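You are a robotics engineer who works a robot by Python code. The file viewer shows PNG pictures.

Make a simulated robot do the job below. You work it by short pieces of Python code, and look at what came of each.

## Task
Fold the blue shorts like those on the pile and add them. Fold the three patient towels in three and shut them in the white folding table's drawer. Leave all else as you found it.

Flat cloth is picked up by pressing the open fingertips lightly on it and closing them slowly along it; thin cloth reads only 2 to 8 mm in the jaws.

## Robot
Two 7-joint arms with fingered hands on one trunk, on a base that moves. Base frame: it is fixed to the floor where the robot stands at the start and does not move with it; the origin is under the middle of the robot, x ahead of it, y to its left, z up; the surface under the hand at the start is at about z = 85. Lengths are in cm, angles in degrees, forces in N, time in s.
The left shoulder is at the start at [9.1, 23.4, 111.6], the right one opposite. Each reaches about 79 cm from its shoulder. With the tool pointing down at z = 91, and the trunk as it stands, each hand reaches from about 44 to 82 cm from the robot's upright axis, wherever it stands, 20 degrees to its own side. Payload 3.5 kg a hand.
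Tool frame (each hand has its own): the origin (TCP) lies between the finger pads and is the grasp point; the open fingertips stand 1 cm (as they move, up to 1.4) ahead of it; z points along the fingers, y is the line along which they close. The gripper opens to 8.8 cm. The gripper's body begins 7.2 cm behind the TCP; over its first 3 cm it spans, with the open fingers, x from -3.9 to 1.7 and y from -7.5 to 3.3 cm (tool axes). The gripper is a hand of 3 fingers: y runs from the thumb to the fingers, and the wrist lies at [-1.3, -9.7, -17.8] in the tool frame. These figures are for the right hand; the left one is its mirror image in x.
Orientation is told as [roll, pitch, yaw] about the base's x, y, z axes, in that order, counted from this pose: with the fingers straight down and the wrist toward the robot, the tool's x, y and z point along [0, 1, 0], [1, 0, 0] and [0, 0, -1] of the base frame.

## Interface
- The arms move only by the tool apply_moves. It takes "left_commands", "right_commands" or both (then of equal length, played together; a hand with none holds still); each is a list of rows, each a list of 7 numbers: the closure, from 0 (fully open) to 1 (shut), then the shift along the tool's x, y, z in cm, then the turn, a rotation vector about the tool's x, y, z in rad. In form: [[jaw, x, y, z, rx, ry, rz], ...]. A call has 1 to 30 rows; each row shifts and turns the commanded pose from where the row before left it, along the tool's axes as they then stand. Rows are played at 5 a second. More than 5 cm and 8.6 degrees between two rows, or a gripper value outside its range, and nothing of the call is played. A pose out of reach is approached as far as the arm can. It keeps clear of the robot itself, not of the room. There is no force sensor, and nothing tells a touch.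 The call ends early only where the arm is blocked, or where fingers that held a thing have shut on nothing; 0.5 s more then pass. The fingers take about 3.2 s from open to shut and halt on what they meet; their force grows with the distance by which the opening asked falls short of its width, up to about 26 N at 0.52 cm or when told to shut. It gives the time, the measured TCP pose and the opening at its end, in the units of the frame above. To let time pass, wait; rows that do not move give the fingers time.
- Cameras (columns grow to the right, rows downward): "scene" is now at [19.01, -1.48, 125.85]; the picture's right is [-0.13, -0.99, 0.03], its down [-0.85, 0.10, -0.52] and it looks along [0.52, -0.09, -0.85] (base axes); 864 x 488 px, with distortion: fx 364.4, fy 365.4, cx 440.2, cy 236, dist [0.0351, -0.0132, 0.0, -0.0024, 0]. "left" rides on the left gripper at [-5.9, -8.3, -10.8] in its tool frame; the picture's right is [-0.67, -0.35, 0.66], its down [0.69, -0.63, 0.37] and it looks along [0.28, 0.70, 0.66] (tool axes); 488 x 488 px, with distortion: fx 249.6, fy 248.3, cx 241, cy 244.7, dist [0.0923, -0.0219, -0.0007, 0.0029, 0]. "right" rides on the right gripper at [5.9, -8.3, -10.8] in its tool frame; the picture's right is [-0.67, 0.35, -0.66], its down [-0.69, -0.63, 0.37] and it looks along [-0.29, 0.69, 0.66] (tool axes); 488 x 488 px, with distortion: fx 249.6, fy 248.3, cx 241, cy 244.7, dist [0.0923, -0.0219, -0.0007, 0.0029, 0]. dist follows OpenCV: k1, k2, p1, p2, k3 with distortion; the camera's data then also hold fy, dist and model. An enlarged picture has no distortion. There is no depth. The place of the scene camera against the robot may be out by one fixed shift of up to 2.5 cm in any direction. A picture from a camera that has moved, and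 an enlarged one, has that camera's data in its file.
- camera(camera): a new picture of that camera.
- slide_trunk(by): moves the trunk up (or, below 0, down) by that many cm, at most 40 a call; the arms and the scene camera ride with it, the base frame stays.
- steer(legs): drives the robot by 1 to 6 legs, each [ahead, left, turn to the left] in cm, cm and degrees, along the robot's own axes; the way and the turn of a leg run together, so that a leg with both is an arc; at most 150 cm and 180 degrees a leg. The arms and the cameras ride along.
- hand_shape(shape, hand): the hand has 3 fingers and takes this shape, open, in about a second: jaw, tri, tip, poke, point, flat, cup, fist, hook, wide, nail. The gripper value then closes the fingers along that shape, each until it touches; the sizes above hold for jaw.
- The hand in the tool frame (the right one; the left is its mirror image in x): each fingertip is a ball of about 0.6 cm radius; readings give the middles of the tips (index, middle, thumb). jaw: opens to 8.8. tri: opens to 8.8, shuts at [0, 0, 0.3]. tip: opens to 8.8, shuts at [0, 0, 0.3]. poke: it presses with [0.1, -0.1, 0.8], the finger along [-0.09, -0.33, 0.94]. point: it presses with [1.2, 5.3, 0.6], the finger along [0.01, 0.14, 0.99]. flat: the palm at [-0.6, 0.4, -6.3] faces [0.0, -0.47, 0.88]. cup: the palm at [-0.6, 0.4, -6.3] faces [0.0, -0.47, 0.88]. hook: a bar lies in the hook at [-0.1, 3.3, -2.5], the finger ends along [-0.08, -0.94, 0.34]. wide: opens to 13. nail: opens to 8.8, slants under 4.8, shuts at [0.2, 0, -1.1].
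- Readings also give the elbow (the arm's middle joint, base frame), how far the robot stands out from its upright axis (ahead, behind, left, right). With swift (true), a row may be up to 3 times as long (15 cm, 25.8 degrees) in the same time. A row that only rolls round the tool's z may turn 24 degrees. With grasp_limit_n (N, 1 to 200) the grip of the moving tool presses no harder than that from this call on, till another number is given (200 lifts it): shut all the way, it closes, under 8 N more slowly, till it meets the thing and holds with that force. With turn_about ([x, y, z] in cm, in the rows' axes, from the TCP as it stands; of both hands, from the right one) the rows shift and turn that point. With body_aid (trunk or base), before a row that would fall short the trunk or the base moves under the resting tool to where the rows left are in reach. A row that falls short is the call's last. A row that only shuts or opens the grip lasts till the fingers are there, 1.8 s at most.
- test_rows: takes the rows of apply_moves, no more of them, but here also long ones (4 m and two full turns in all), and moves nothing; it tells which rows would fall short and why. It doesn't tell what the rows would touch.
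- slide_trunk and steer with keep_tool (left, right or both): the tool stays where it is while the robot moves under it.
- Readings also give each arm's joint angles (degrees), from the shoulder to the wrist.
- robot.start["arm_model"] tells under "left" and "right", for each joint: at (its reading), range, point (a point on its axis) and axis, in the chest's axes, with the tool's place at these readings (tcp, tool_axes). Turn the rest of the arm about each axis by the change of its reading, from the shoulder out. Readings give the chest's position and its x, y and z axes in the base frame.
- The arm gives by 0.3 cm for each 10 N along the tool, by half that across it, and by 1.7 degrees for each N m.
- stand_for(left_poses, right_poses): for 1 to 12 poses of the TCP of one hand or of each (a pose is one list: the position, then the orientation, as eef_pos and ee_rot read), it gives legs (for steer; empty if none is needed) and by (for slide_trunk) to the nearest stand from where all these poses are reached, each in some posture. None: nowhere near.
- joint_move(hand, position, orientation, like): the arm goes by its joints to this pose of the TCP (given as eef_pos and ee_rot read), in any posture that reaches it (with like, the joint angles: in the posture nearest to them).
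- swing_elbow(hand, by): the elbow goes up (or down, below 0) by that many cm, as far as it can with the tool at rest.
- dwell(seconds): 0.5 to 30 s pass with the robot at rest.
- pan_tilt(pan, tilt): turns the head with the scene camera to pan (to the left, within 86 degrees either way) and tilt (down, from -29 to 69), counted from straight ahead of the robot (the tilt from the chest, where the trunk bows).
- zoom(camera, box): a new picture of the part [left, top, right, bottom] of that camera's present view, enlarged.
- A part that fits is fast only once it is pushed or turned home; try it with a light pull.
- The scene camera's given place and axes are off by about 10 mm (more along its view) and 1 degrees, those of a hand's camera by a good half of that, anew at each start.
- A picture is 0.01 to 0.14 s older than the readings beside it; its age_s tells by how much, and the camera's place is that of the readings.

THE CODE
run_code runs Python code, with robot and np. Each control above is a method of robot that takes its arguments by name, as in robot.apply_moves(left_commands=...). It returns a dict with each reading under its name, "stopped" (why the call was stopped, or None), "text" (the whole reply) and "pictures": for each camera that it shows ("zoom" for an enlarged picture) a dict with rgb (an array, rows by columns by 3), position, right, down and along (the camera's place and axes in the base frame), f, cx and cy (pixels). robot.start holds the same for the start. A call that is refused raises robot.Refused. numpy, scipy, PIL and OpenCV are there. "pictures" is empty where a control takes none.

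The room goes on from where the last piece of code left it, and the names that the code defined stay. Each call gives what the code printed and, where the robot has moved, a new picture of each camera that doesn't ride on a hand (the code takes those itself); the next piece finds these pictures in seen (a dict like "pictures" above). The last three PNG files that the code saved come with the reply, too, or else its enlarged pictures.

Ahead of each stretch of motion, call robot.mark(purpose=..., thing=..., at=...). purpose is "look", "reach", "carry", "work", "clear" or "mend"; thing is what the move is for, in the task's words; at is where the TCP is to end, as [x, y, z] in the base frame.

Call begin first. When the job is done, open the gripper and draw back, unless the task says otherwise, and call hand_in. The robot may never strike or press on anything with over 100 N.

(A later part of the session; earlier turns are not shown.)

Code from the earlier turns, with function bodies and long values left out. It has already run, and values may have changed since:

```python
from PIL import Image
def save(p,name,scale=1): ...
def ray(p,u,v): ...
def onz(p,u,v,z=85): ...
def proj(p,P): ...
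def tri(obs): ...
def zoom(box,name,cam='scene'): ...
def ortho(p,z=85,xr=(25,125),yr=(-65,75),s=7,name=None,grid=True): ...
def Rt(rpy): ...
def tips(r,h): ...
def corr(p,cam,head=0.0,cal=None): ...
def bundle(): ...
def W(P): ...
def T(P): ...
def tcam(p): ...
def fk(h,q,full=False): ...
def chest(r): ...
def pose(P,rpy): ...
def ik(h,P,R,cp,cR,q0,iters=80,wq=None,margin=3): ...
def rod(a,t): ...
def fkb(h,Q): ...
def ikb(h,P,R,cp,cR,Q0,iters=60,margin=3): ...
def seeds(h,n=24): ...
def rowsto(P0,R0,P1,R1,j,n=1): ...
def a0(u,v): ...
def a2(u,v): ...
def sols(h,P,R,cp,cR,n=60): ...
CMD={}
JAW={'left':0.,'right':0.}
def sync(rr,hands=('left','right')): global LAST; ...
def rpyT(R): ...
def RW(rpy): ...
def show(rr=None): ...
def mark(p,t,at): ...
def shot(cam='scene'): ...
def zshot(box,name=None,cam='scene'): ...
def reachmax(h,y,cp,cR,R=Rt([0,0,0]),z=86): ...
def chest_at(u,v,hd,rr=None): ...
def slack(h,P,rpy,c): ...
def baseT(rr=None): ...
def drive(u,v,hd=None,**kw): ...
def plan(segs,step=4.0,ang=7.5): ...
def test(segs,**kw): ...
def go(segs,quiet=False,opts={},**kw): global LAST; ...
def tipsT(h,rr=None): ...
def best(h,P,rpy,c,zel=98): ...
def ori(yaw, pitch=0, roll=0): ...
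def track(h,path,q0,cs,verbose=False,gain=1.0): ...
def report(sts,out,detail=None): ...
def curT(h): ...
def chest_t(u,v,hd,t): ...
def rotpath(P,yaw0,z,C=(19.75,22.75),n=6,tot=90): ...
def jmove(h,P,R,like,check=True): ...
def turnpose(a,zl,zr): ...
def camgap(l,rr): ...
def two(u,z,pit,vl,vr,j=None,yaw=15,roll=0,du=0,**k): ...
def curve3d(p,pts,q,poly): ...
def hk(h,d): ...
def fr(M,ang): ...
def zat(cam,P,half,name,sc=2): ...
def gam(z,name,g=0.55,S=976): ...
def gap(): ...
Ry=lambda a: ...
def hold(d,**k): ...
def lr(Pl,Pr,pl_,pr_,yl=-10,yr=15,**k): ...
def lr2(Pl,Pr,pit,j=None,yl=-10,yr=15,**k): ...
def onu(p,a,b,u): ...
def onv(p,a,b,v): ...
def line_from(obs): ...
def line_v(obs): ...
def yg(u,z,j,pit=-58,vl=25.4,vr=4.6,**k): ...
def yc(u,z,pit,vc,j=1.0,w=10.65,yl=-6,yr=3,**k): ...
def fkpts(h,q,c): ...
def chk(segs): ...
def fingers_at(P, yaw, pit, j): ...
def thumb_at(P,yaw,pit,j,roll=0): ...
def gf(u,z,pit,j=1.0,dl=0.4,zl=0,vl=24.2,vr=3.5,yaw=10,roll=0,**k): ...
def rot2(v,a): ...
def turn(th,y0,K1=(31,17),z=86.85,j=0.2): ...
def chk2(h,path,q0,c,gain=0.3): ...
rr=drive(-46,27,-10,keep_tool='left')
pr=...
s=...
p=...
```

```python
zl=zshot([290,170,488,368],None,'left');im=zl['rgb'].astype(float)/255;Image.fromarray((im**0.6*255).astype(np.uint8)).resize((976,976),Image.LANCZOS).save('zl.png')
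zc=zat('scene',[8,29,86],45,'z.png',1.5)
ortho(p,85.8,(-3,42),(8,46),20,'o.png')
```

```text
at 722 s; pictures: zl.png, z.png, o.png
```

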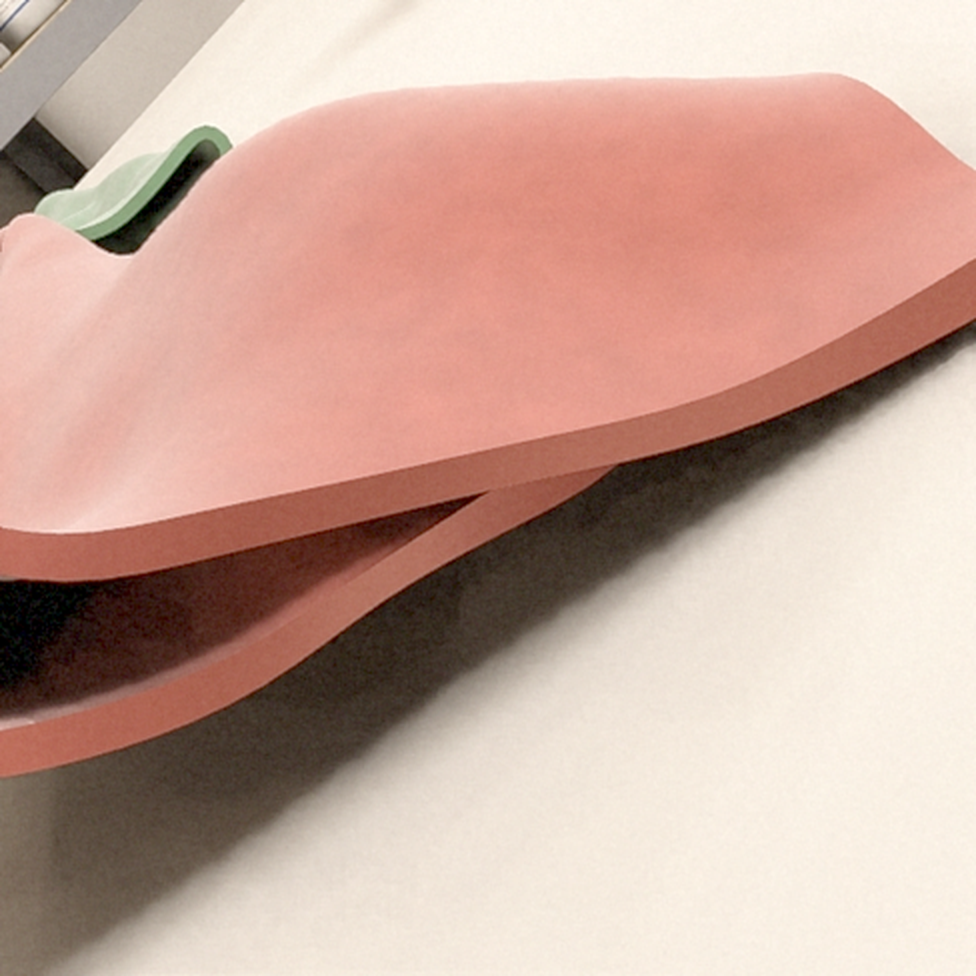

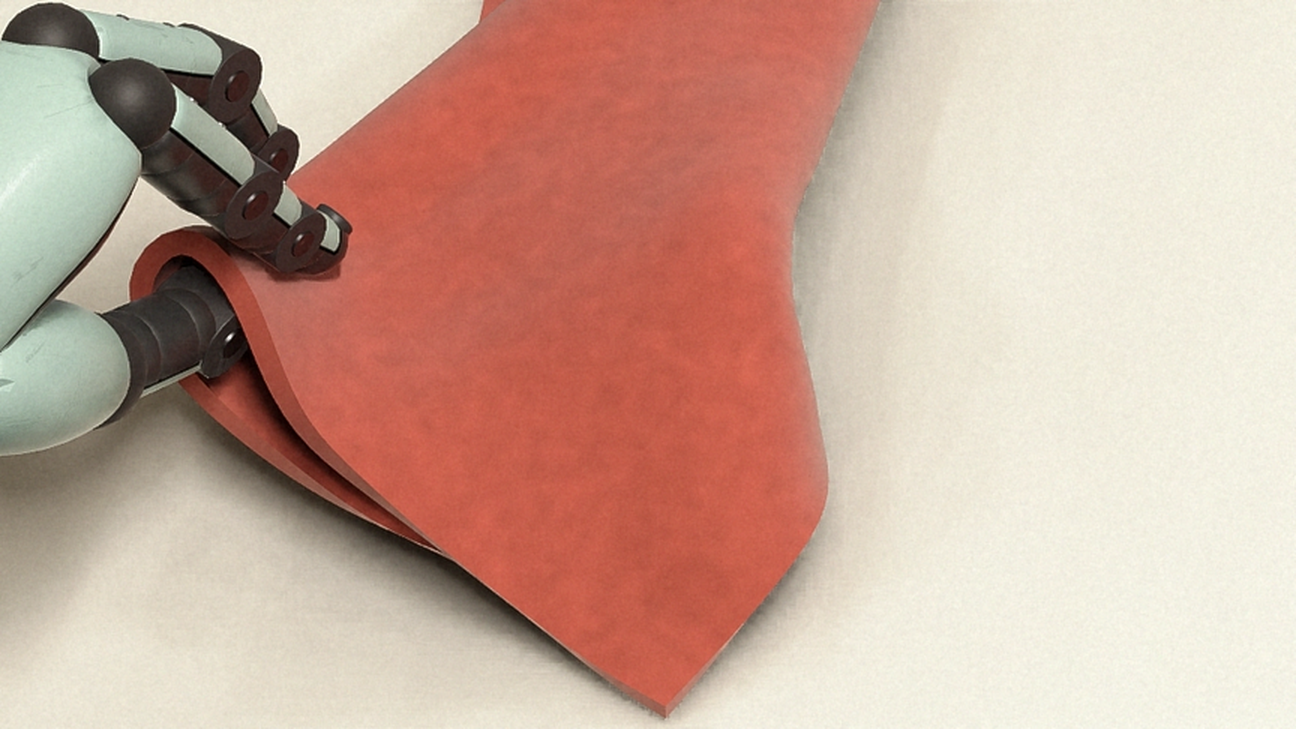

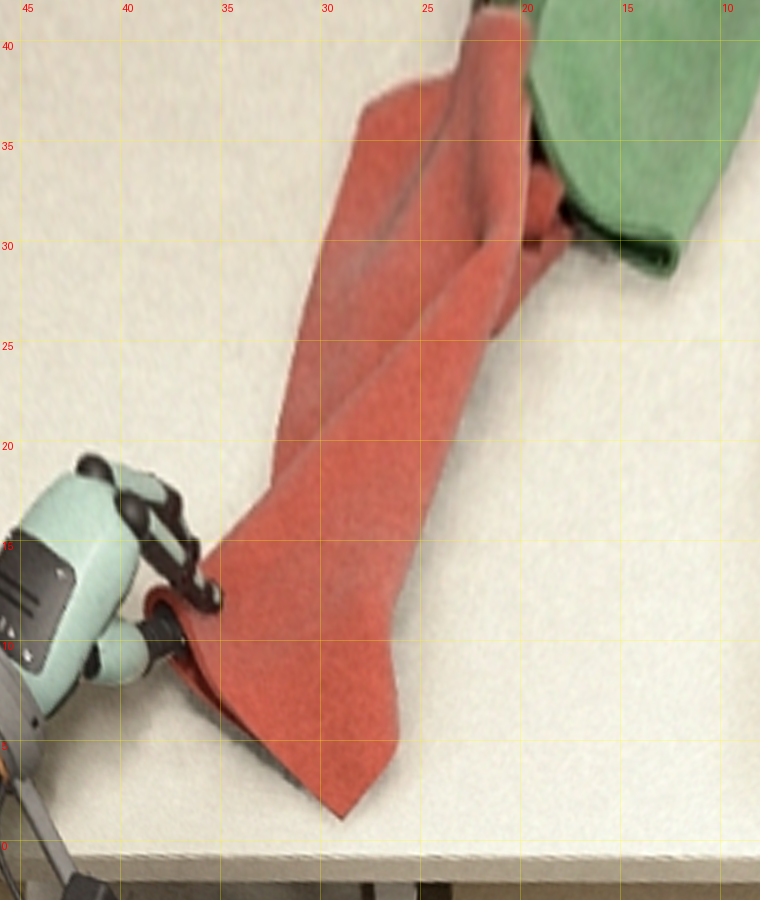

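```python
mark('reach','red patient towel',[-1.5,28.5,86.5])
s=[dict(l=([3.8,35,89.5],ori(-40,-38),1.0),r=([4,10,96],ori(20,-28),0.3),n=5),dict(r=([-7,25.5,87.5],ori(18,-52),0.25),n=7)]
chk(s);print(camgap((np.array([3.8,35,89.5]),ori(-40,-38)),(np.array([-0.5,28.5,85]),ori(18,-55))))
if test(s+[dict(r=([0,28.5,84.5],ori(18,-55),0.25))]):
    go(s)
    pl=shot('left');save(pl,'l.png',1.5)
    pr=shot('right');save(pr,'r.png',1.5)
    zc=zat('scene',[2,29,86],60,'z.png',1.5)
```

```text
l [ 9.  35.  89.3] e0.0 m16 elb [-17.  73. 101.] wr [-6. 47. 96.]
l [ 3.8 35.  89.5] e0.0 m7 elb [-18.  75. 104.] wr [-10.  48.  98.]
r [15.  2. 97.] e0.0 m52 elb [-20. -19. 111.] wr [  4.  -4. 113.]
r [ 4 10 96] e0.0 m14 elb [-25. -22. 106.] wr [-11.   3. 107.]
r [-7.  25.5 87.5] e0.0 m6 elb [-28. -10.  86.] wr [-26.  18.  91.]
13.948500109266325
15 rows: every row is in reach
t 725.1 stopped None
left T [ 3.89 35.07 89.46] [ -0.3  -38.   -39.69] open 0.0 q [ 41  78 -55 136  -4 -44 100] err [ 0.09  0.07 -0.04] elb [-18.06  74.6  104.4 ]
right T [-7.01 25.7  87.45] [  0.   -51.9   17.91] open 6.7 q [ 40  29 -76 131 -25 -85  99] err [-0.01  0.2  -0.05] elb [-28.31  -9.94  86.3 ]
base T [-46.18  27.59] -9.8 chest [8.74, 41.12, 110.57] 11.2 trunk [-18.5, 26.9] out [50.0, 26.0, 58.0, 40.0] head [2.1, 30.0]
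at 725 s; pictures: scene, l.png, r.png, z.png
```

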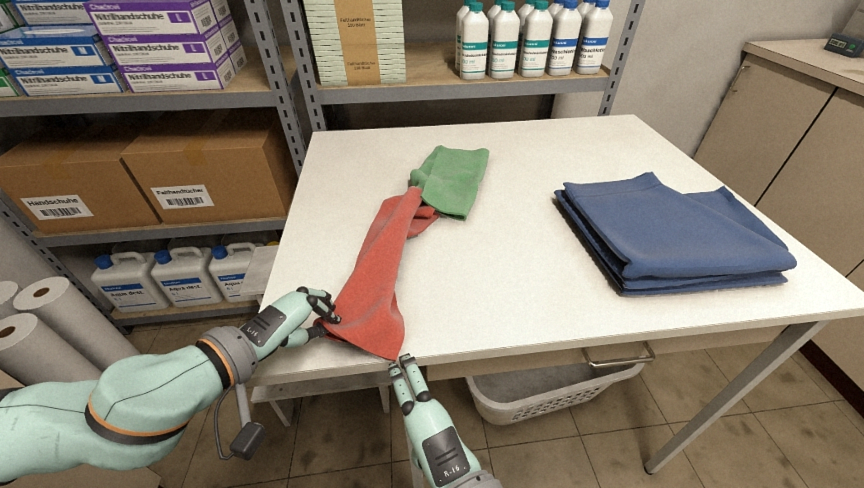

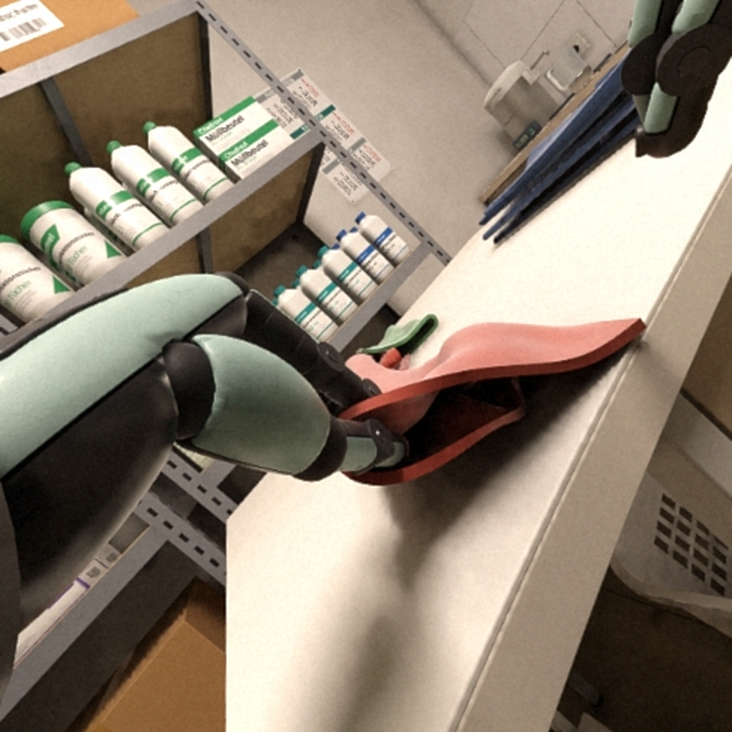

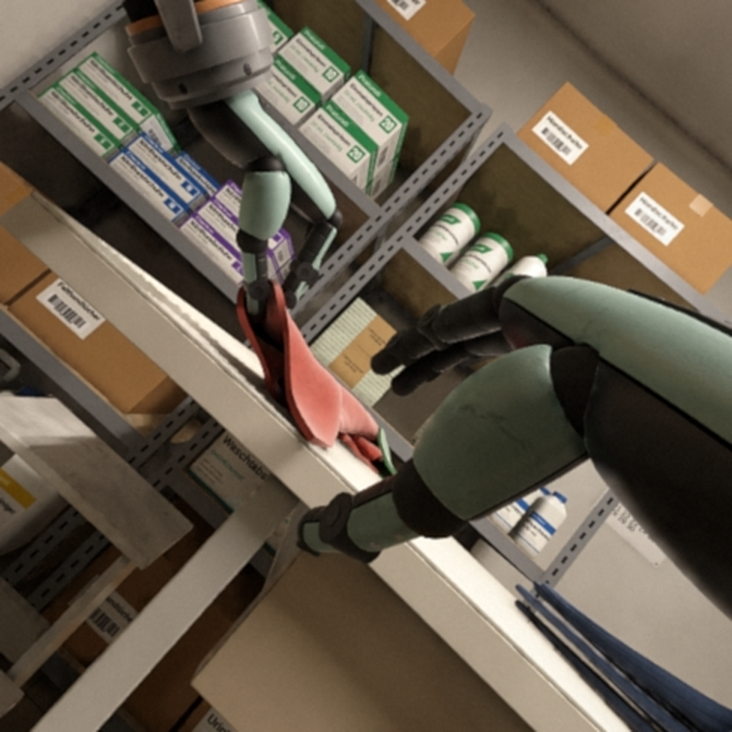

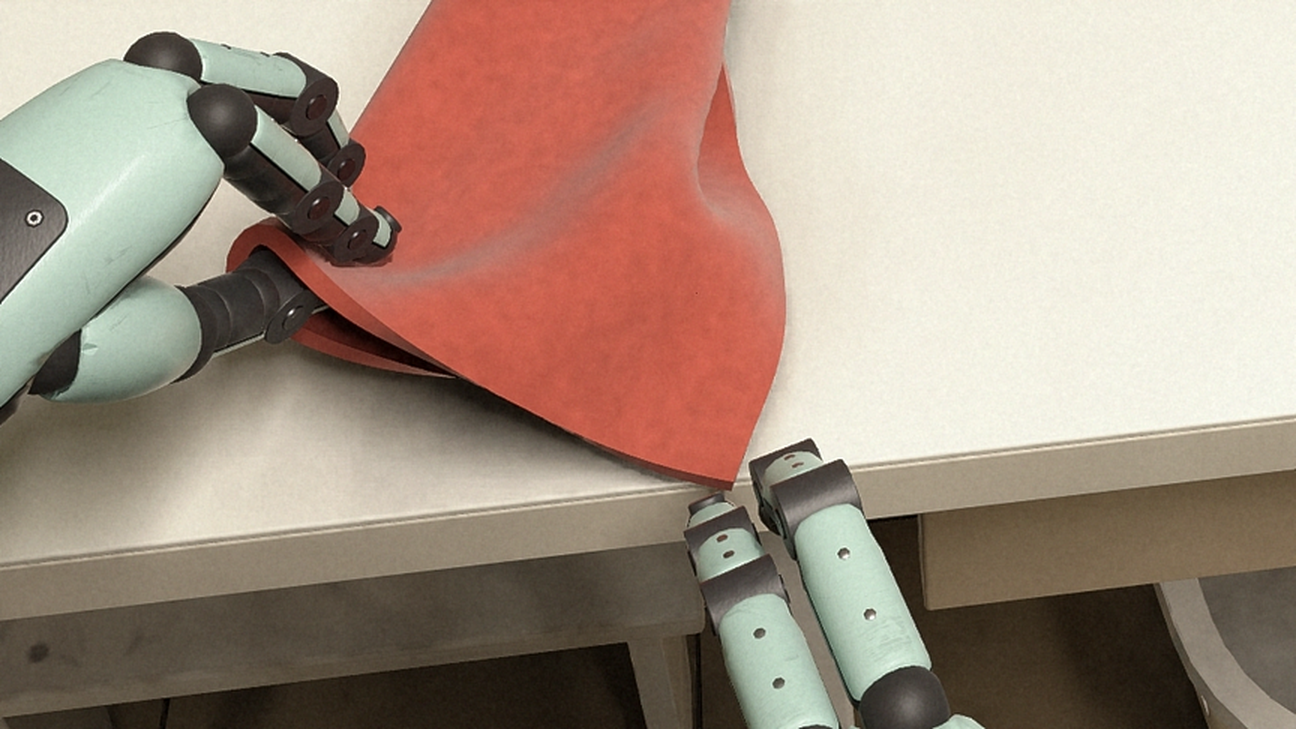

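```python
pts=np.array([(730,489),(680,476),(620,453),(560,428),(500,398)])/1.5
poly=np.array([(645,330),(620,348),(590,365),(550,375),(500,377),(460,383),(420,396)])/1.5
print(np.round(curve3d(zc,pts,pl,poly),2))
print('under edge',np.round(onz(pl,522/1.5,415/1.5,85.4),1),np.round(onz(pl,480/1.5,438/1.5,85.8),1))
print('table edge',np.round(onz(zc,650/1.5,490/1.5,85),2))
```

```text
[[-0.73 27.39 85.3   0.04]
 [-0.51 28.42 85.61  0.  ]
 [-0.07 29.66 86.06  0.01]
 [ 0.2  30.85 86.92  0.02]
 [ 0.35 31.95 88.03  0.01]]
under edge [ 2.8 30.9 85.4] [ 3.9 32.4 85.8]
table edge [-0.4  29.13 85.  ]
at 725 s; pictures: none, as the robot has not moved
```

```python
s=[dict(r=thumb_at([-3.5,30.2,86.0],18,-57,0.52),l=([3.8,35.3,89.8],ori(-48,-36),1.0),n=4),dict(r=thumb_at([0.2,30.5,85.8],18,-57,0.55),n=4),dict(r=thumb_at([1.3,29.6,86.4],18,-57,0.6),n=3)]
print(camgap(s[0]['l'][:2],s[1]['r'][:2]))
chk(s)
if test(s):
    go(s)
    print(tipsT('right'))
    pl=shot('left');save(pl,'l.png',1.5)
    pr=shot('right');save(pr,'r.png',1.5)
    zc=zat('scene',[2,29,86],60,'z.png',1.5)
```

```text
12.337961888311327
l [ 3.8 35.  89.5] e0.0 m8 elb [-18.  75. 104.] wr [-10.  48.  98.]
l [ 3.8 35.3 89.8] e0.0 m9 elb [-18.  75. 107.] wr [-8. 50. 98.]
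r [-7.  25.5 87.5] e0.0 m13 elb [-28. -10.  87.] wr [-26.  18.  91.]
r [-2.2 30.6 88.4] e0.0 m17 elb [-25.  -5.  87.] wr [-21.  23.  90.]
r [ 1.4 30.9 88.1] e0.0 m29 elb [-23.  -5.  88.] wr [-17.  23.  90.]
r [ 2.4 30.  88.5] e0.0 m33 elb [-23.  -5.  88.] wr [-16.  23.  90.]
11 rows: every row is in reach
t 728.5 stopped None
left T [ 3.81 35.24 89.68] [  0.2  -36.   -48.19] open 0.0 q [ 45  82 -56 134  -4 -29  95] err [ 0.01 -0.06 -0.12] elb [-18.14  75.21 106.8 ]
right T [ 2.42 30.01 88.55] [  0.1  -57.    18.01] open 2.14 q [ 51  21 -72 112 -26 -75 104] err [0.02 0.05 0.01] elb [-22.75  -5.53  88.3 ]
base T [-46.18  27.59] -9.8 chest [8.8, 41.1, 110.56] 11.2 trunk [-18.5, 26.9] out [50.0, 26.0, 58.0, 34.0] head [2.1, 30.0]
[[ 3.27 30.83 89.62]
 [ 3.66 29.44 89.8 ]
 [ 1.85 29.69 87.07]]
at 729 s; pictures: scene, l.png, r.png, z.png
```

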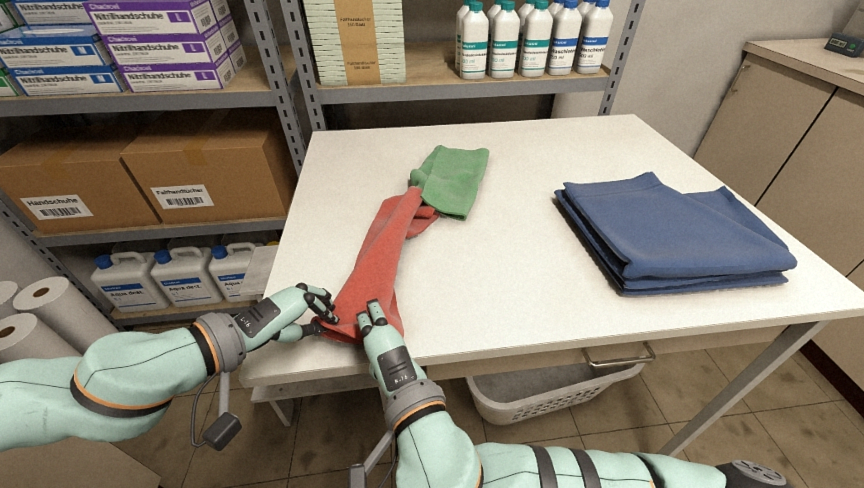

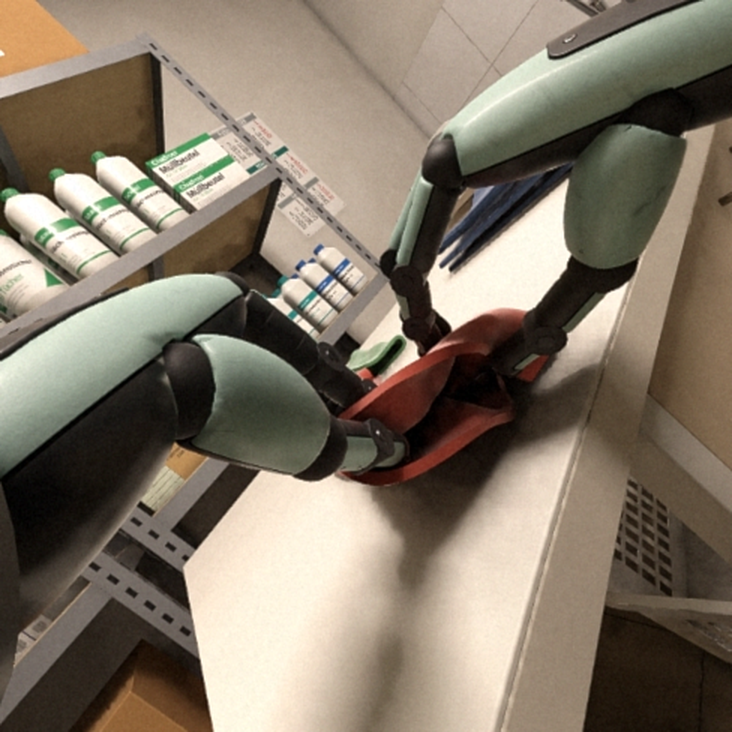

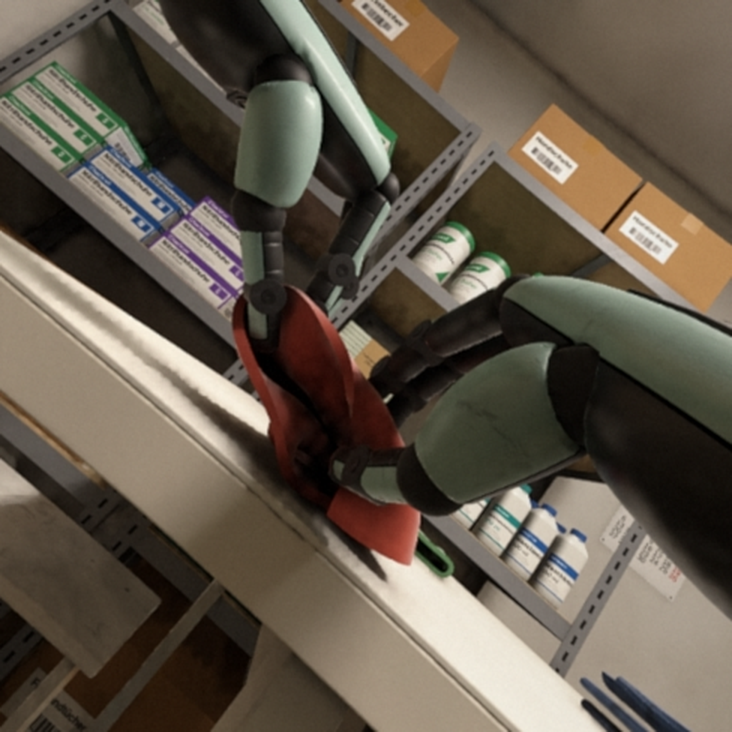

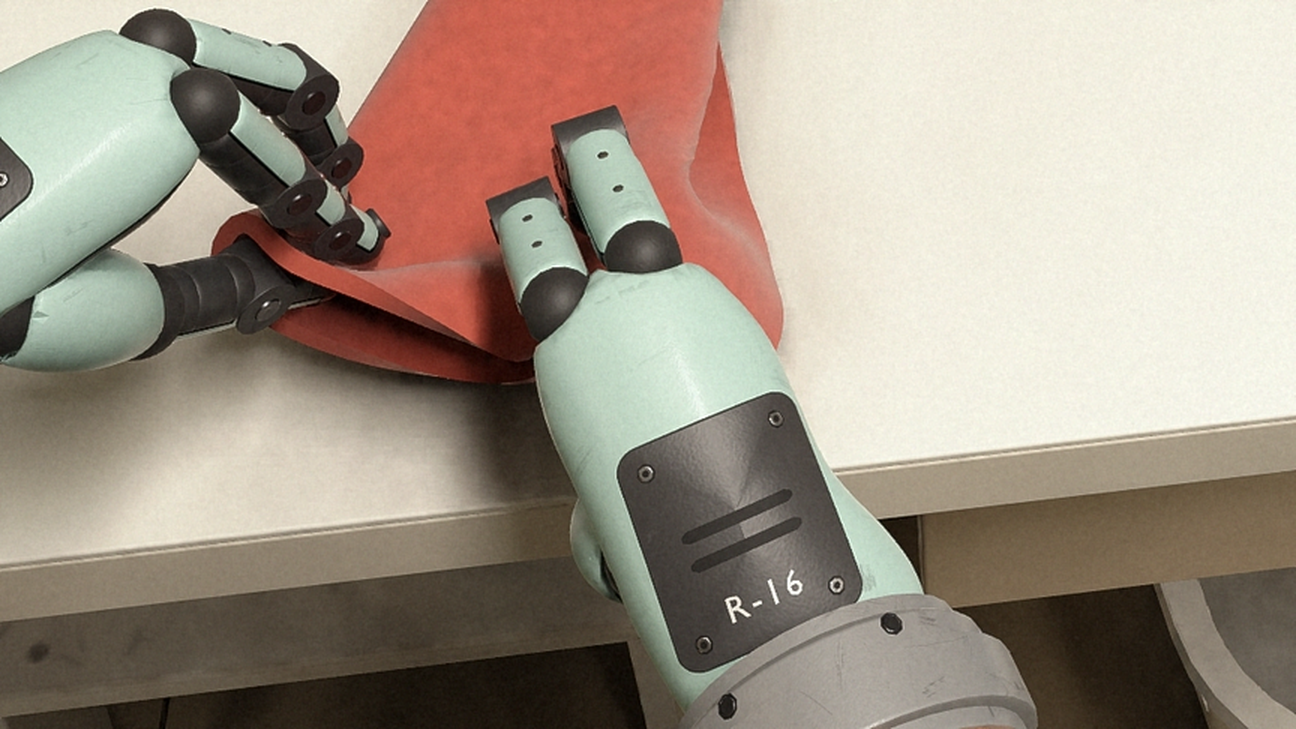

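```python
def zg_(cam,box,name,g=0.6):
    z=zshot(box,None,cam);im=z['rgb'].astype(float)/255;Image.fromarray((im**g*255).astype(np.uint8)).resize((z['rgb'].shape[1]*2,z['rgb'].shape[0]*2),Image.LANCZOS).save(name);return z
zl=zg_('left',[240,180,400,340],'zl.png');zr=zg_('right',[150,200,330,380],'zr.png')
```

```text
at 729 s; pictures: zl.png, zr.png
```

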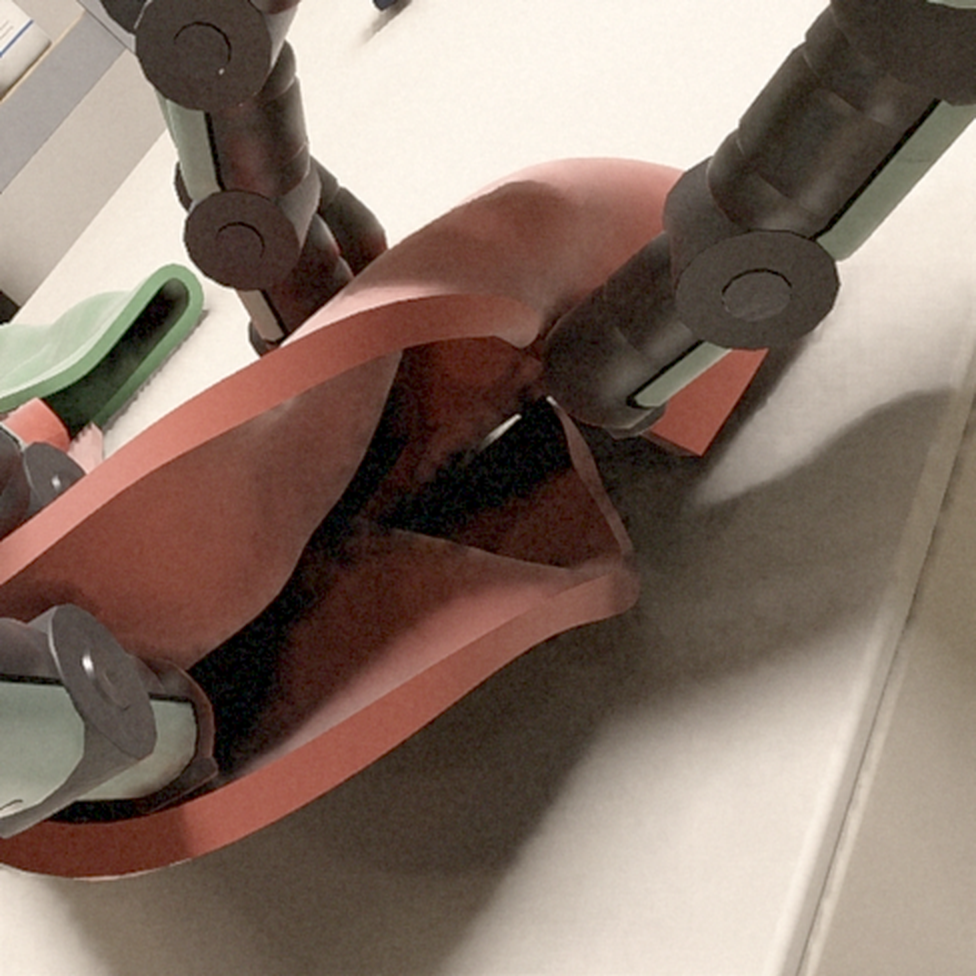

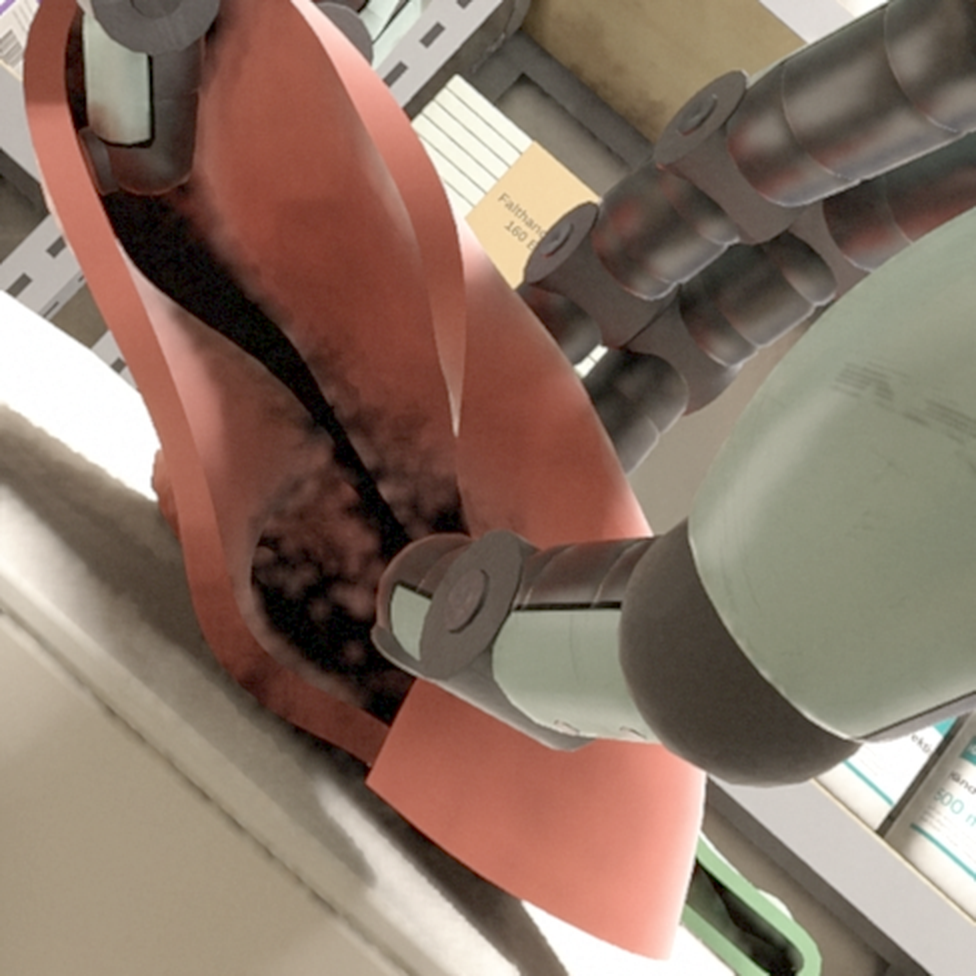

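```python
s=[dict(r=thumb_at([1.0,30.3,87.2],12,-57,0.7),n=2),dict(r=thumb_at([1.4,31.0,87.3],8,-57,0.7),n=2),dict(r=thumb_at([3.4,30.7,87.3],8,-57,0.7),n=3),dict(r=thumb_at([3.5,28.8,87.6],10,-57,0.7),n=3)]
print([round(camgap((T(CMD['left'][0]),ori(-48,-36)),g['r'][:2]),1) for g in s])
if test(s):
    go(s)
    print(tipsT('right'),tipsT('left'))
    zl=zg_('left',[240,180,400,340],'zl.png');zr=zg_('right',[150,200,330,380],'zr.png')
```

```text
[np.float64(10.7), np.float64(9.2), np.float64(9.0), np.float64(10.7)]
10 rows: every row is in reach
t 731.0 stopped None
left T [ 3.85 35.24 89.7 ] [  0.2  -36.   -48.19] open 0.0 q [ 45  82 -56 134  -4 -29  95] err [ 0.05 -0.06 -0.1 ] elb [-18.11  75.11 106.8 ]
right T [ 4.44 29.02 89.36] [ -0.4  -56.8   10.41] open 2.7 q [ 50  17 -68 108 -24 -82 102] err [ 0.04  0.06 -0.02] elb [-22.67  -3.41  87.7 ]
base T [-46.18  27.59] -9.8 chest [8.79, 41.1, 110.58] 11.2 trunk [-18.5, 26.9] out [52.0, 26.0, 58.0, 32.0] head [2.1, 30.0]
[[ 5.6  29.83 90.8 ]
 [ 5.87 28.4  90.78]
 [ 3.53 28.83 87.68]] [[ 3.62 34.63 89.64]
 [ 4.82 35.52 89.47]
 [ 3.47 35.65 88.8 ]]
at 731 s; pictures: scene, zl.png, zr.png
```

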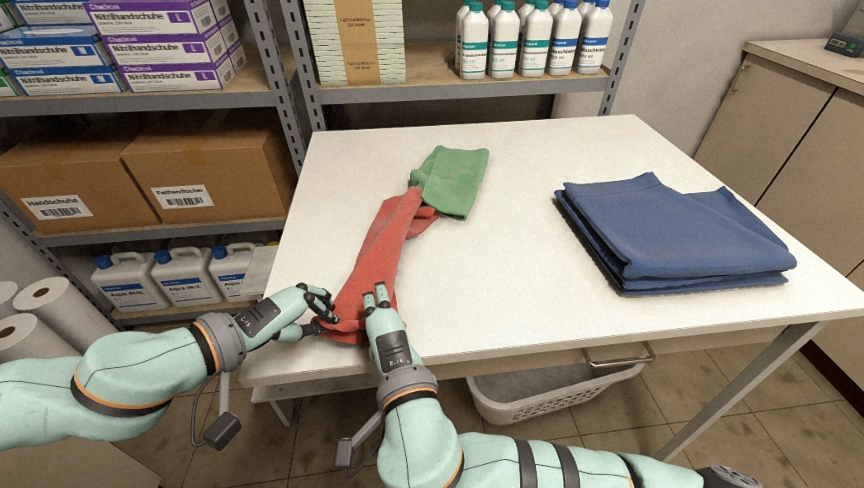

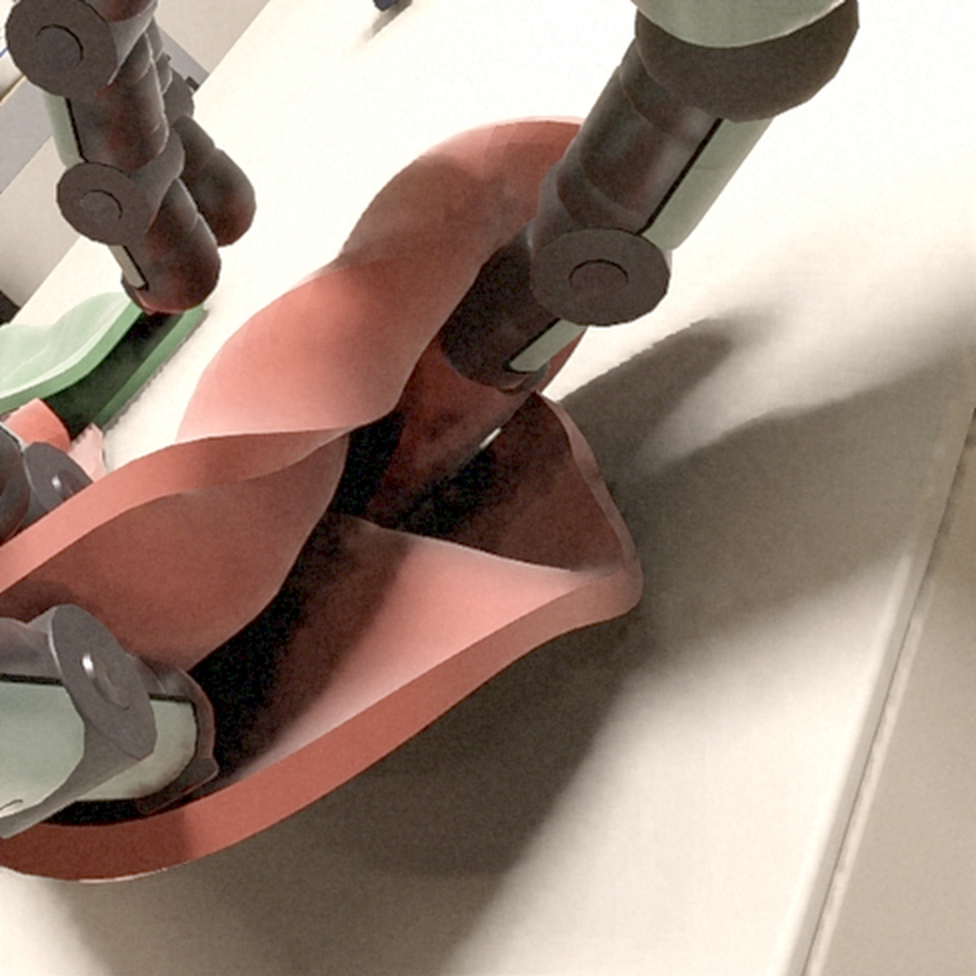

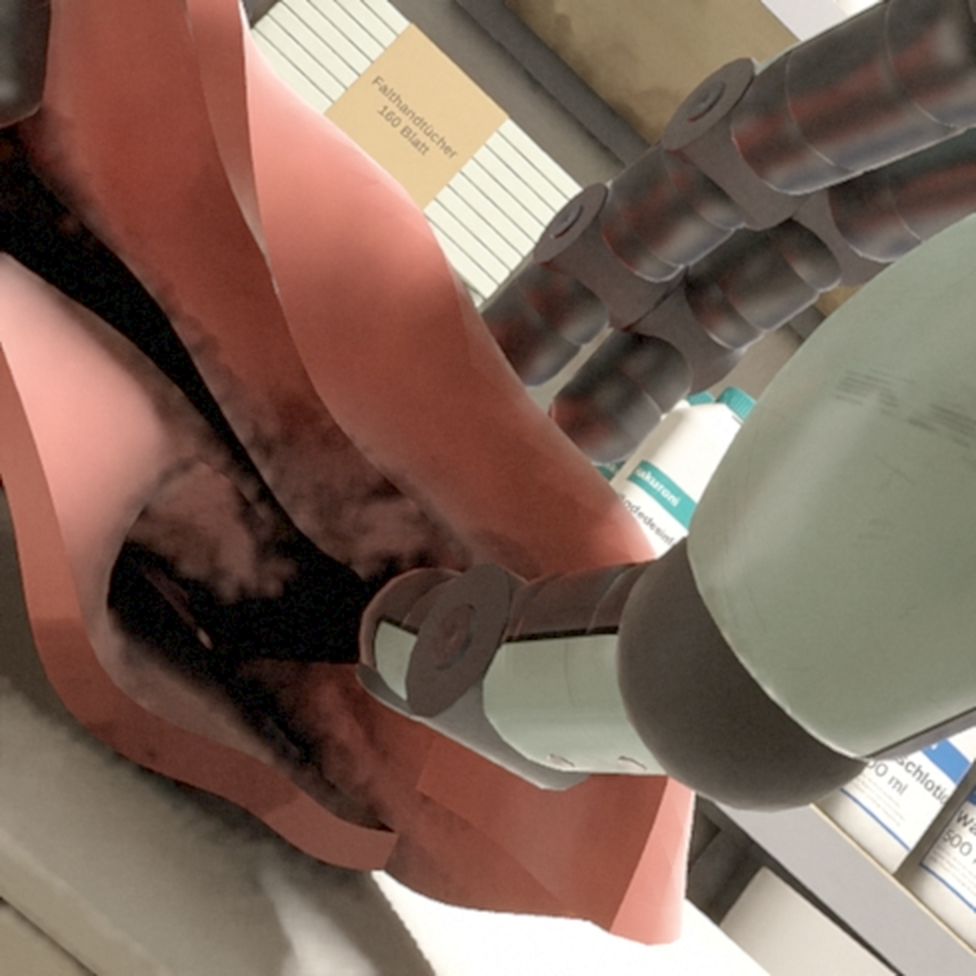

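```python
s=[dict(r=([5.0,28.9,88.7],ori(10,-50),1.0),n=7),dict(r=(None,None,1.0),n=2)]
go(s,opts=dict(grasp_limit_n=12))
print(tipsT('right'))
zl=zg_('left',[240,180,400,340],'zl.png');zr=zg_('right',[150,200,330,380],'zr.png')
```

```text
t 733.3 stopped None
left T [ 3.84 35.25 89.69] [  0.2  -36.   -48.19] open 0.0 q [ 45  82 -56 134  -4 -29  95] err [ 0.04 -0.05 -0.11] elb [-18.11  75.11 106.8 ]
right T [ 5.   28.96 88.7 ] [ -0.4  -50.1   10.41] open 0.0 q [ 51  16 -65 109 -15 -82  97] err [0.   0.06 0.  ] elb [-22.37  -3.01  87.9 ]
base T [-46.18  27.59] -9.8 chest [8.8, 41.12, 110.58] 11.2 trunk [-18.5, 26.9] out [52.0, 26.0, 58.0, 32.0] head [2.1, 30.0]
[[ 5.36 29.4  88.73]
 [ 5.74 28.23 88.73]
 [ 4.63 28.77 87.52]]
at 733 s; pictures: scene, zl.png, zr.png
```

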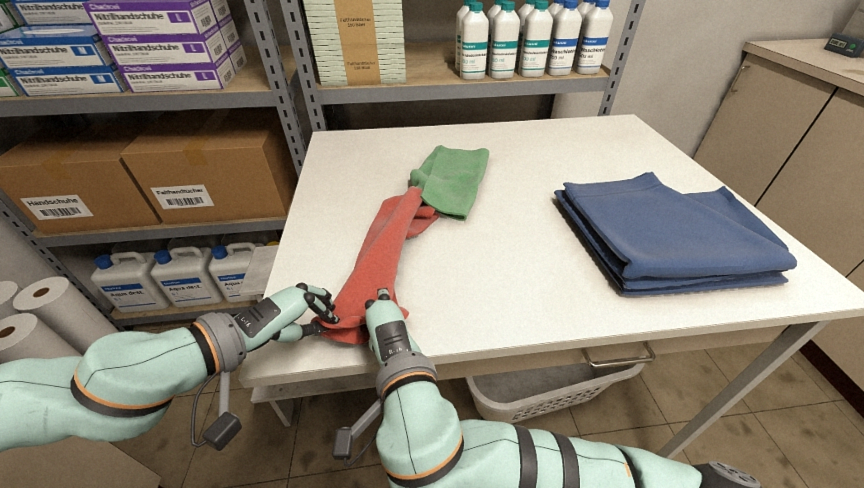

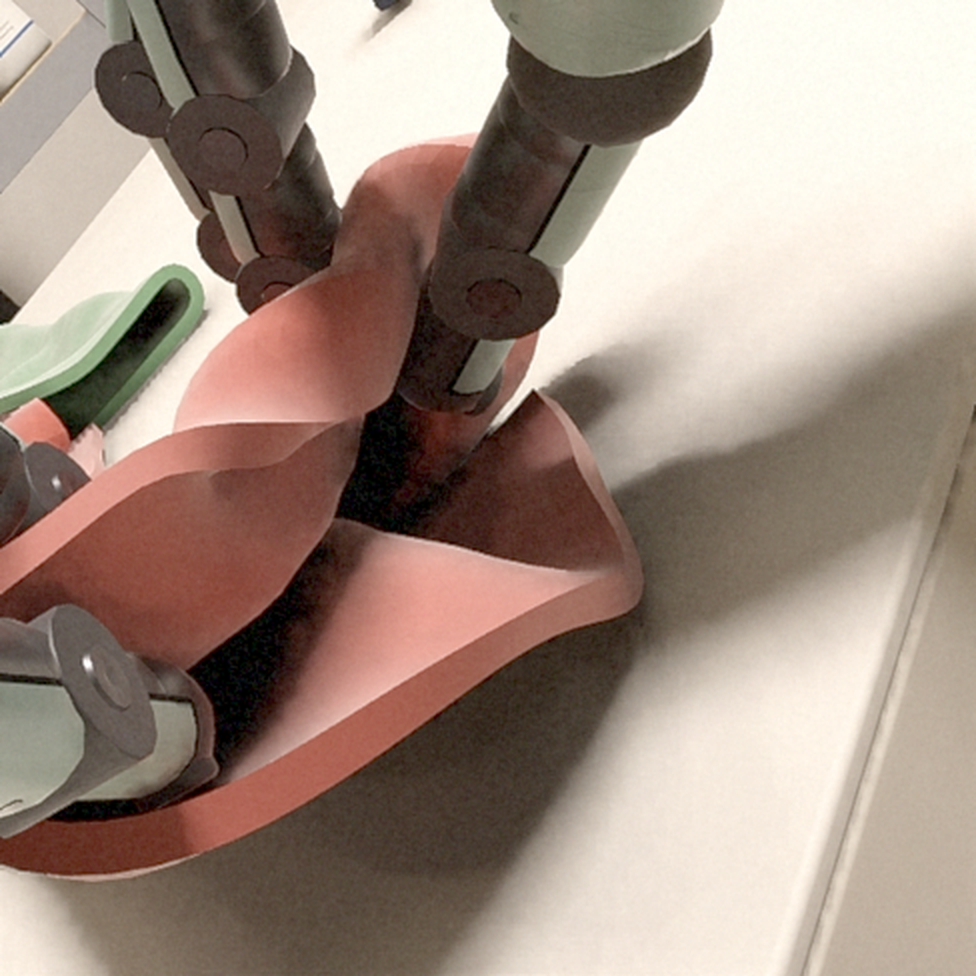

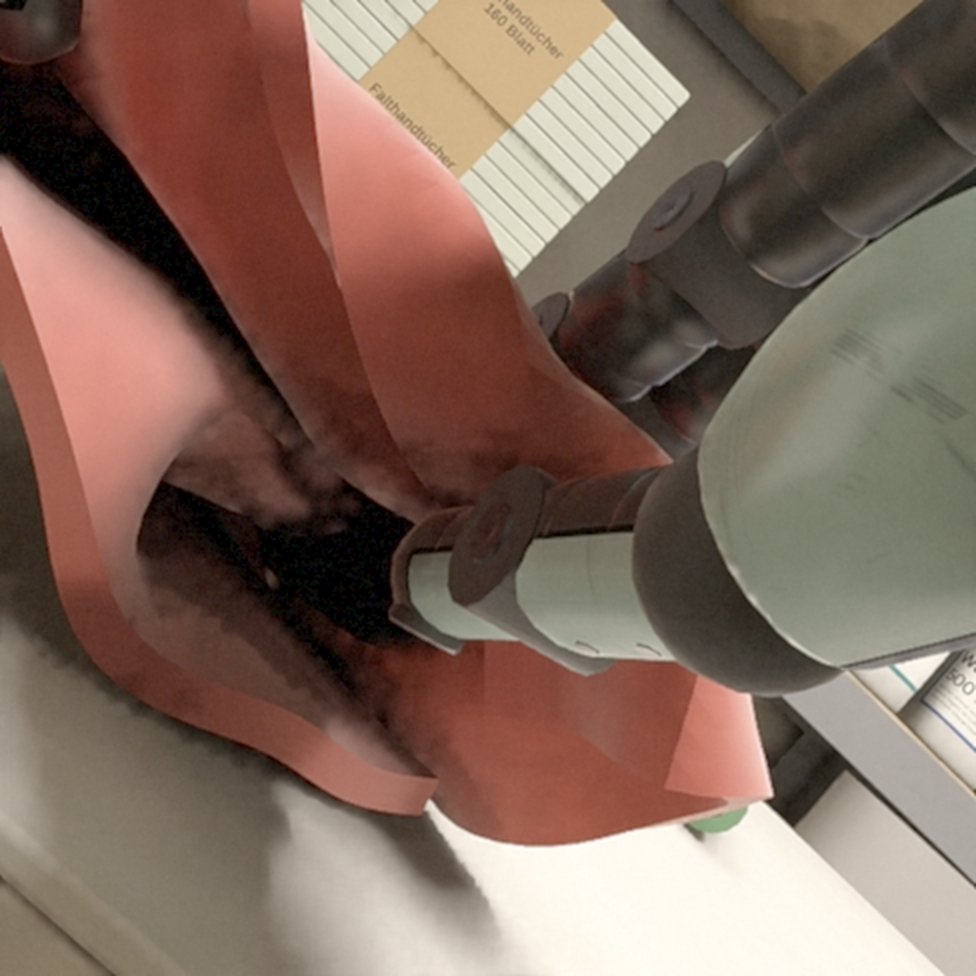

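```python
rr=drive(-54,27.5,-9.8,keep_tool='both');JAW['left']=JAW['right']=1.0;show(rr)
mark('work','red patient towel',[4,15,91])
tl=tipsT('left')[2];print(tl)
s=[dict(l=thumb_at(tl+[0.3,0,0],-40,-40,0.75),n=4),dict(l=thumb_at(tl+[1.0,0.3,0.5],-10,-48,0.72),r=([4.3,24,90],ori(22,-45),1.0),n=5)]
print([round(camgap(g['l'][:2],(np.array([4.3,24,90]),ori(22,-45))),1) for g in s[1:]])
chk(s)
if test(s):
    go(s)
    print(tipsT('left'))
    pl=shot('left');save(pl,'l.png',1.5)
    pr=shot('right');save(pr,'r.png',1.5)
    zc=zat('scene',[6,29,87],70,'z.png',1.5)
```

```text
t 736.1 stopped None
left T [ 3.85 35.21 89.71] [  0.2  -36.   -48.39] open 0.0 q [ 56  78 -62 117  -1 -17  90] err [0. 0. 0.] elb [-22.63  72.79 106.9 ]
right T [ 4.93 28.91 88.72] [ -0.4  -50.2   10.31] open 0.0 q [ 60  15 -63  93 -14 -71 100] err [0. 0. 0.] elb [-26.55  -1.98  91.3 ]
base T [-53.85  27.26] -9.8 chest [1.32, 43.31, 110.57] 11.2 trunk [-18.5, 26.9] out [60.0, 26.0, 57.0, 31.0] head [2.1, 30.0]
[ 3.48 35.62 88.81]
[np.float64(8.0)]
l [ 3.9 35.2 89.7] e0.0 m27 elb [-22.  73. 107.] wr [-7. 50. 98.]
l [ 4.7 34.8 90.1] e0.0 m25 elb [-23.  72. 104.] wr [-9. 48. 98.]
l [ 5.6 35.7 90.9] e0.0 m20 elb [-23.  68.  94.] wr [-14.  40.  96.]
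r [ 4.9 28.9 88.7] e0.0 m37 elb [-26.  -2.  91.] wr [-14.  24.  93.]
r [ 4.3 24.  90. ] e0.0 m41 elb [-26. -10.  96.] wr [-13.  16.  96.]
9 rows: every row is in reach
t 738.3 stopped None
left T [ 5.58 35.73 90.87] [  0.4  -47.9  -10.19] open 2.6 q [ 40  54 -47 124  -2 -79 104] err [-0.01 -0.    0.01] elb [-23.12  67.52  94.6 ]
right T [ 4.25 23.96 89.93] [  0.4  -45.    21.71] open 0.0 q [ 64  32 -65 104  -1 -56  94] err [-0.05 -0.04 -0.07] elb [-26.33 -10.27  95.8 ]
base T [-53.85  27.26] -9.8 chest [1.29, 43.21, 110.6] 11.2 trunk [-18.5, 26.9] out [60.0, 26.0, 52.0, 38.0] head [2.1, 30.0]
[[ 6.93 35.03 91.98]
 [ 7.17 36.33 92.  ]
 [ 4.52 35.95 89.31]]
at 738 s; pictures: scene, l.png, r.png, z.png
```

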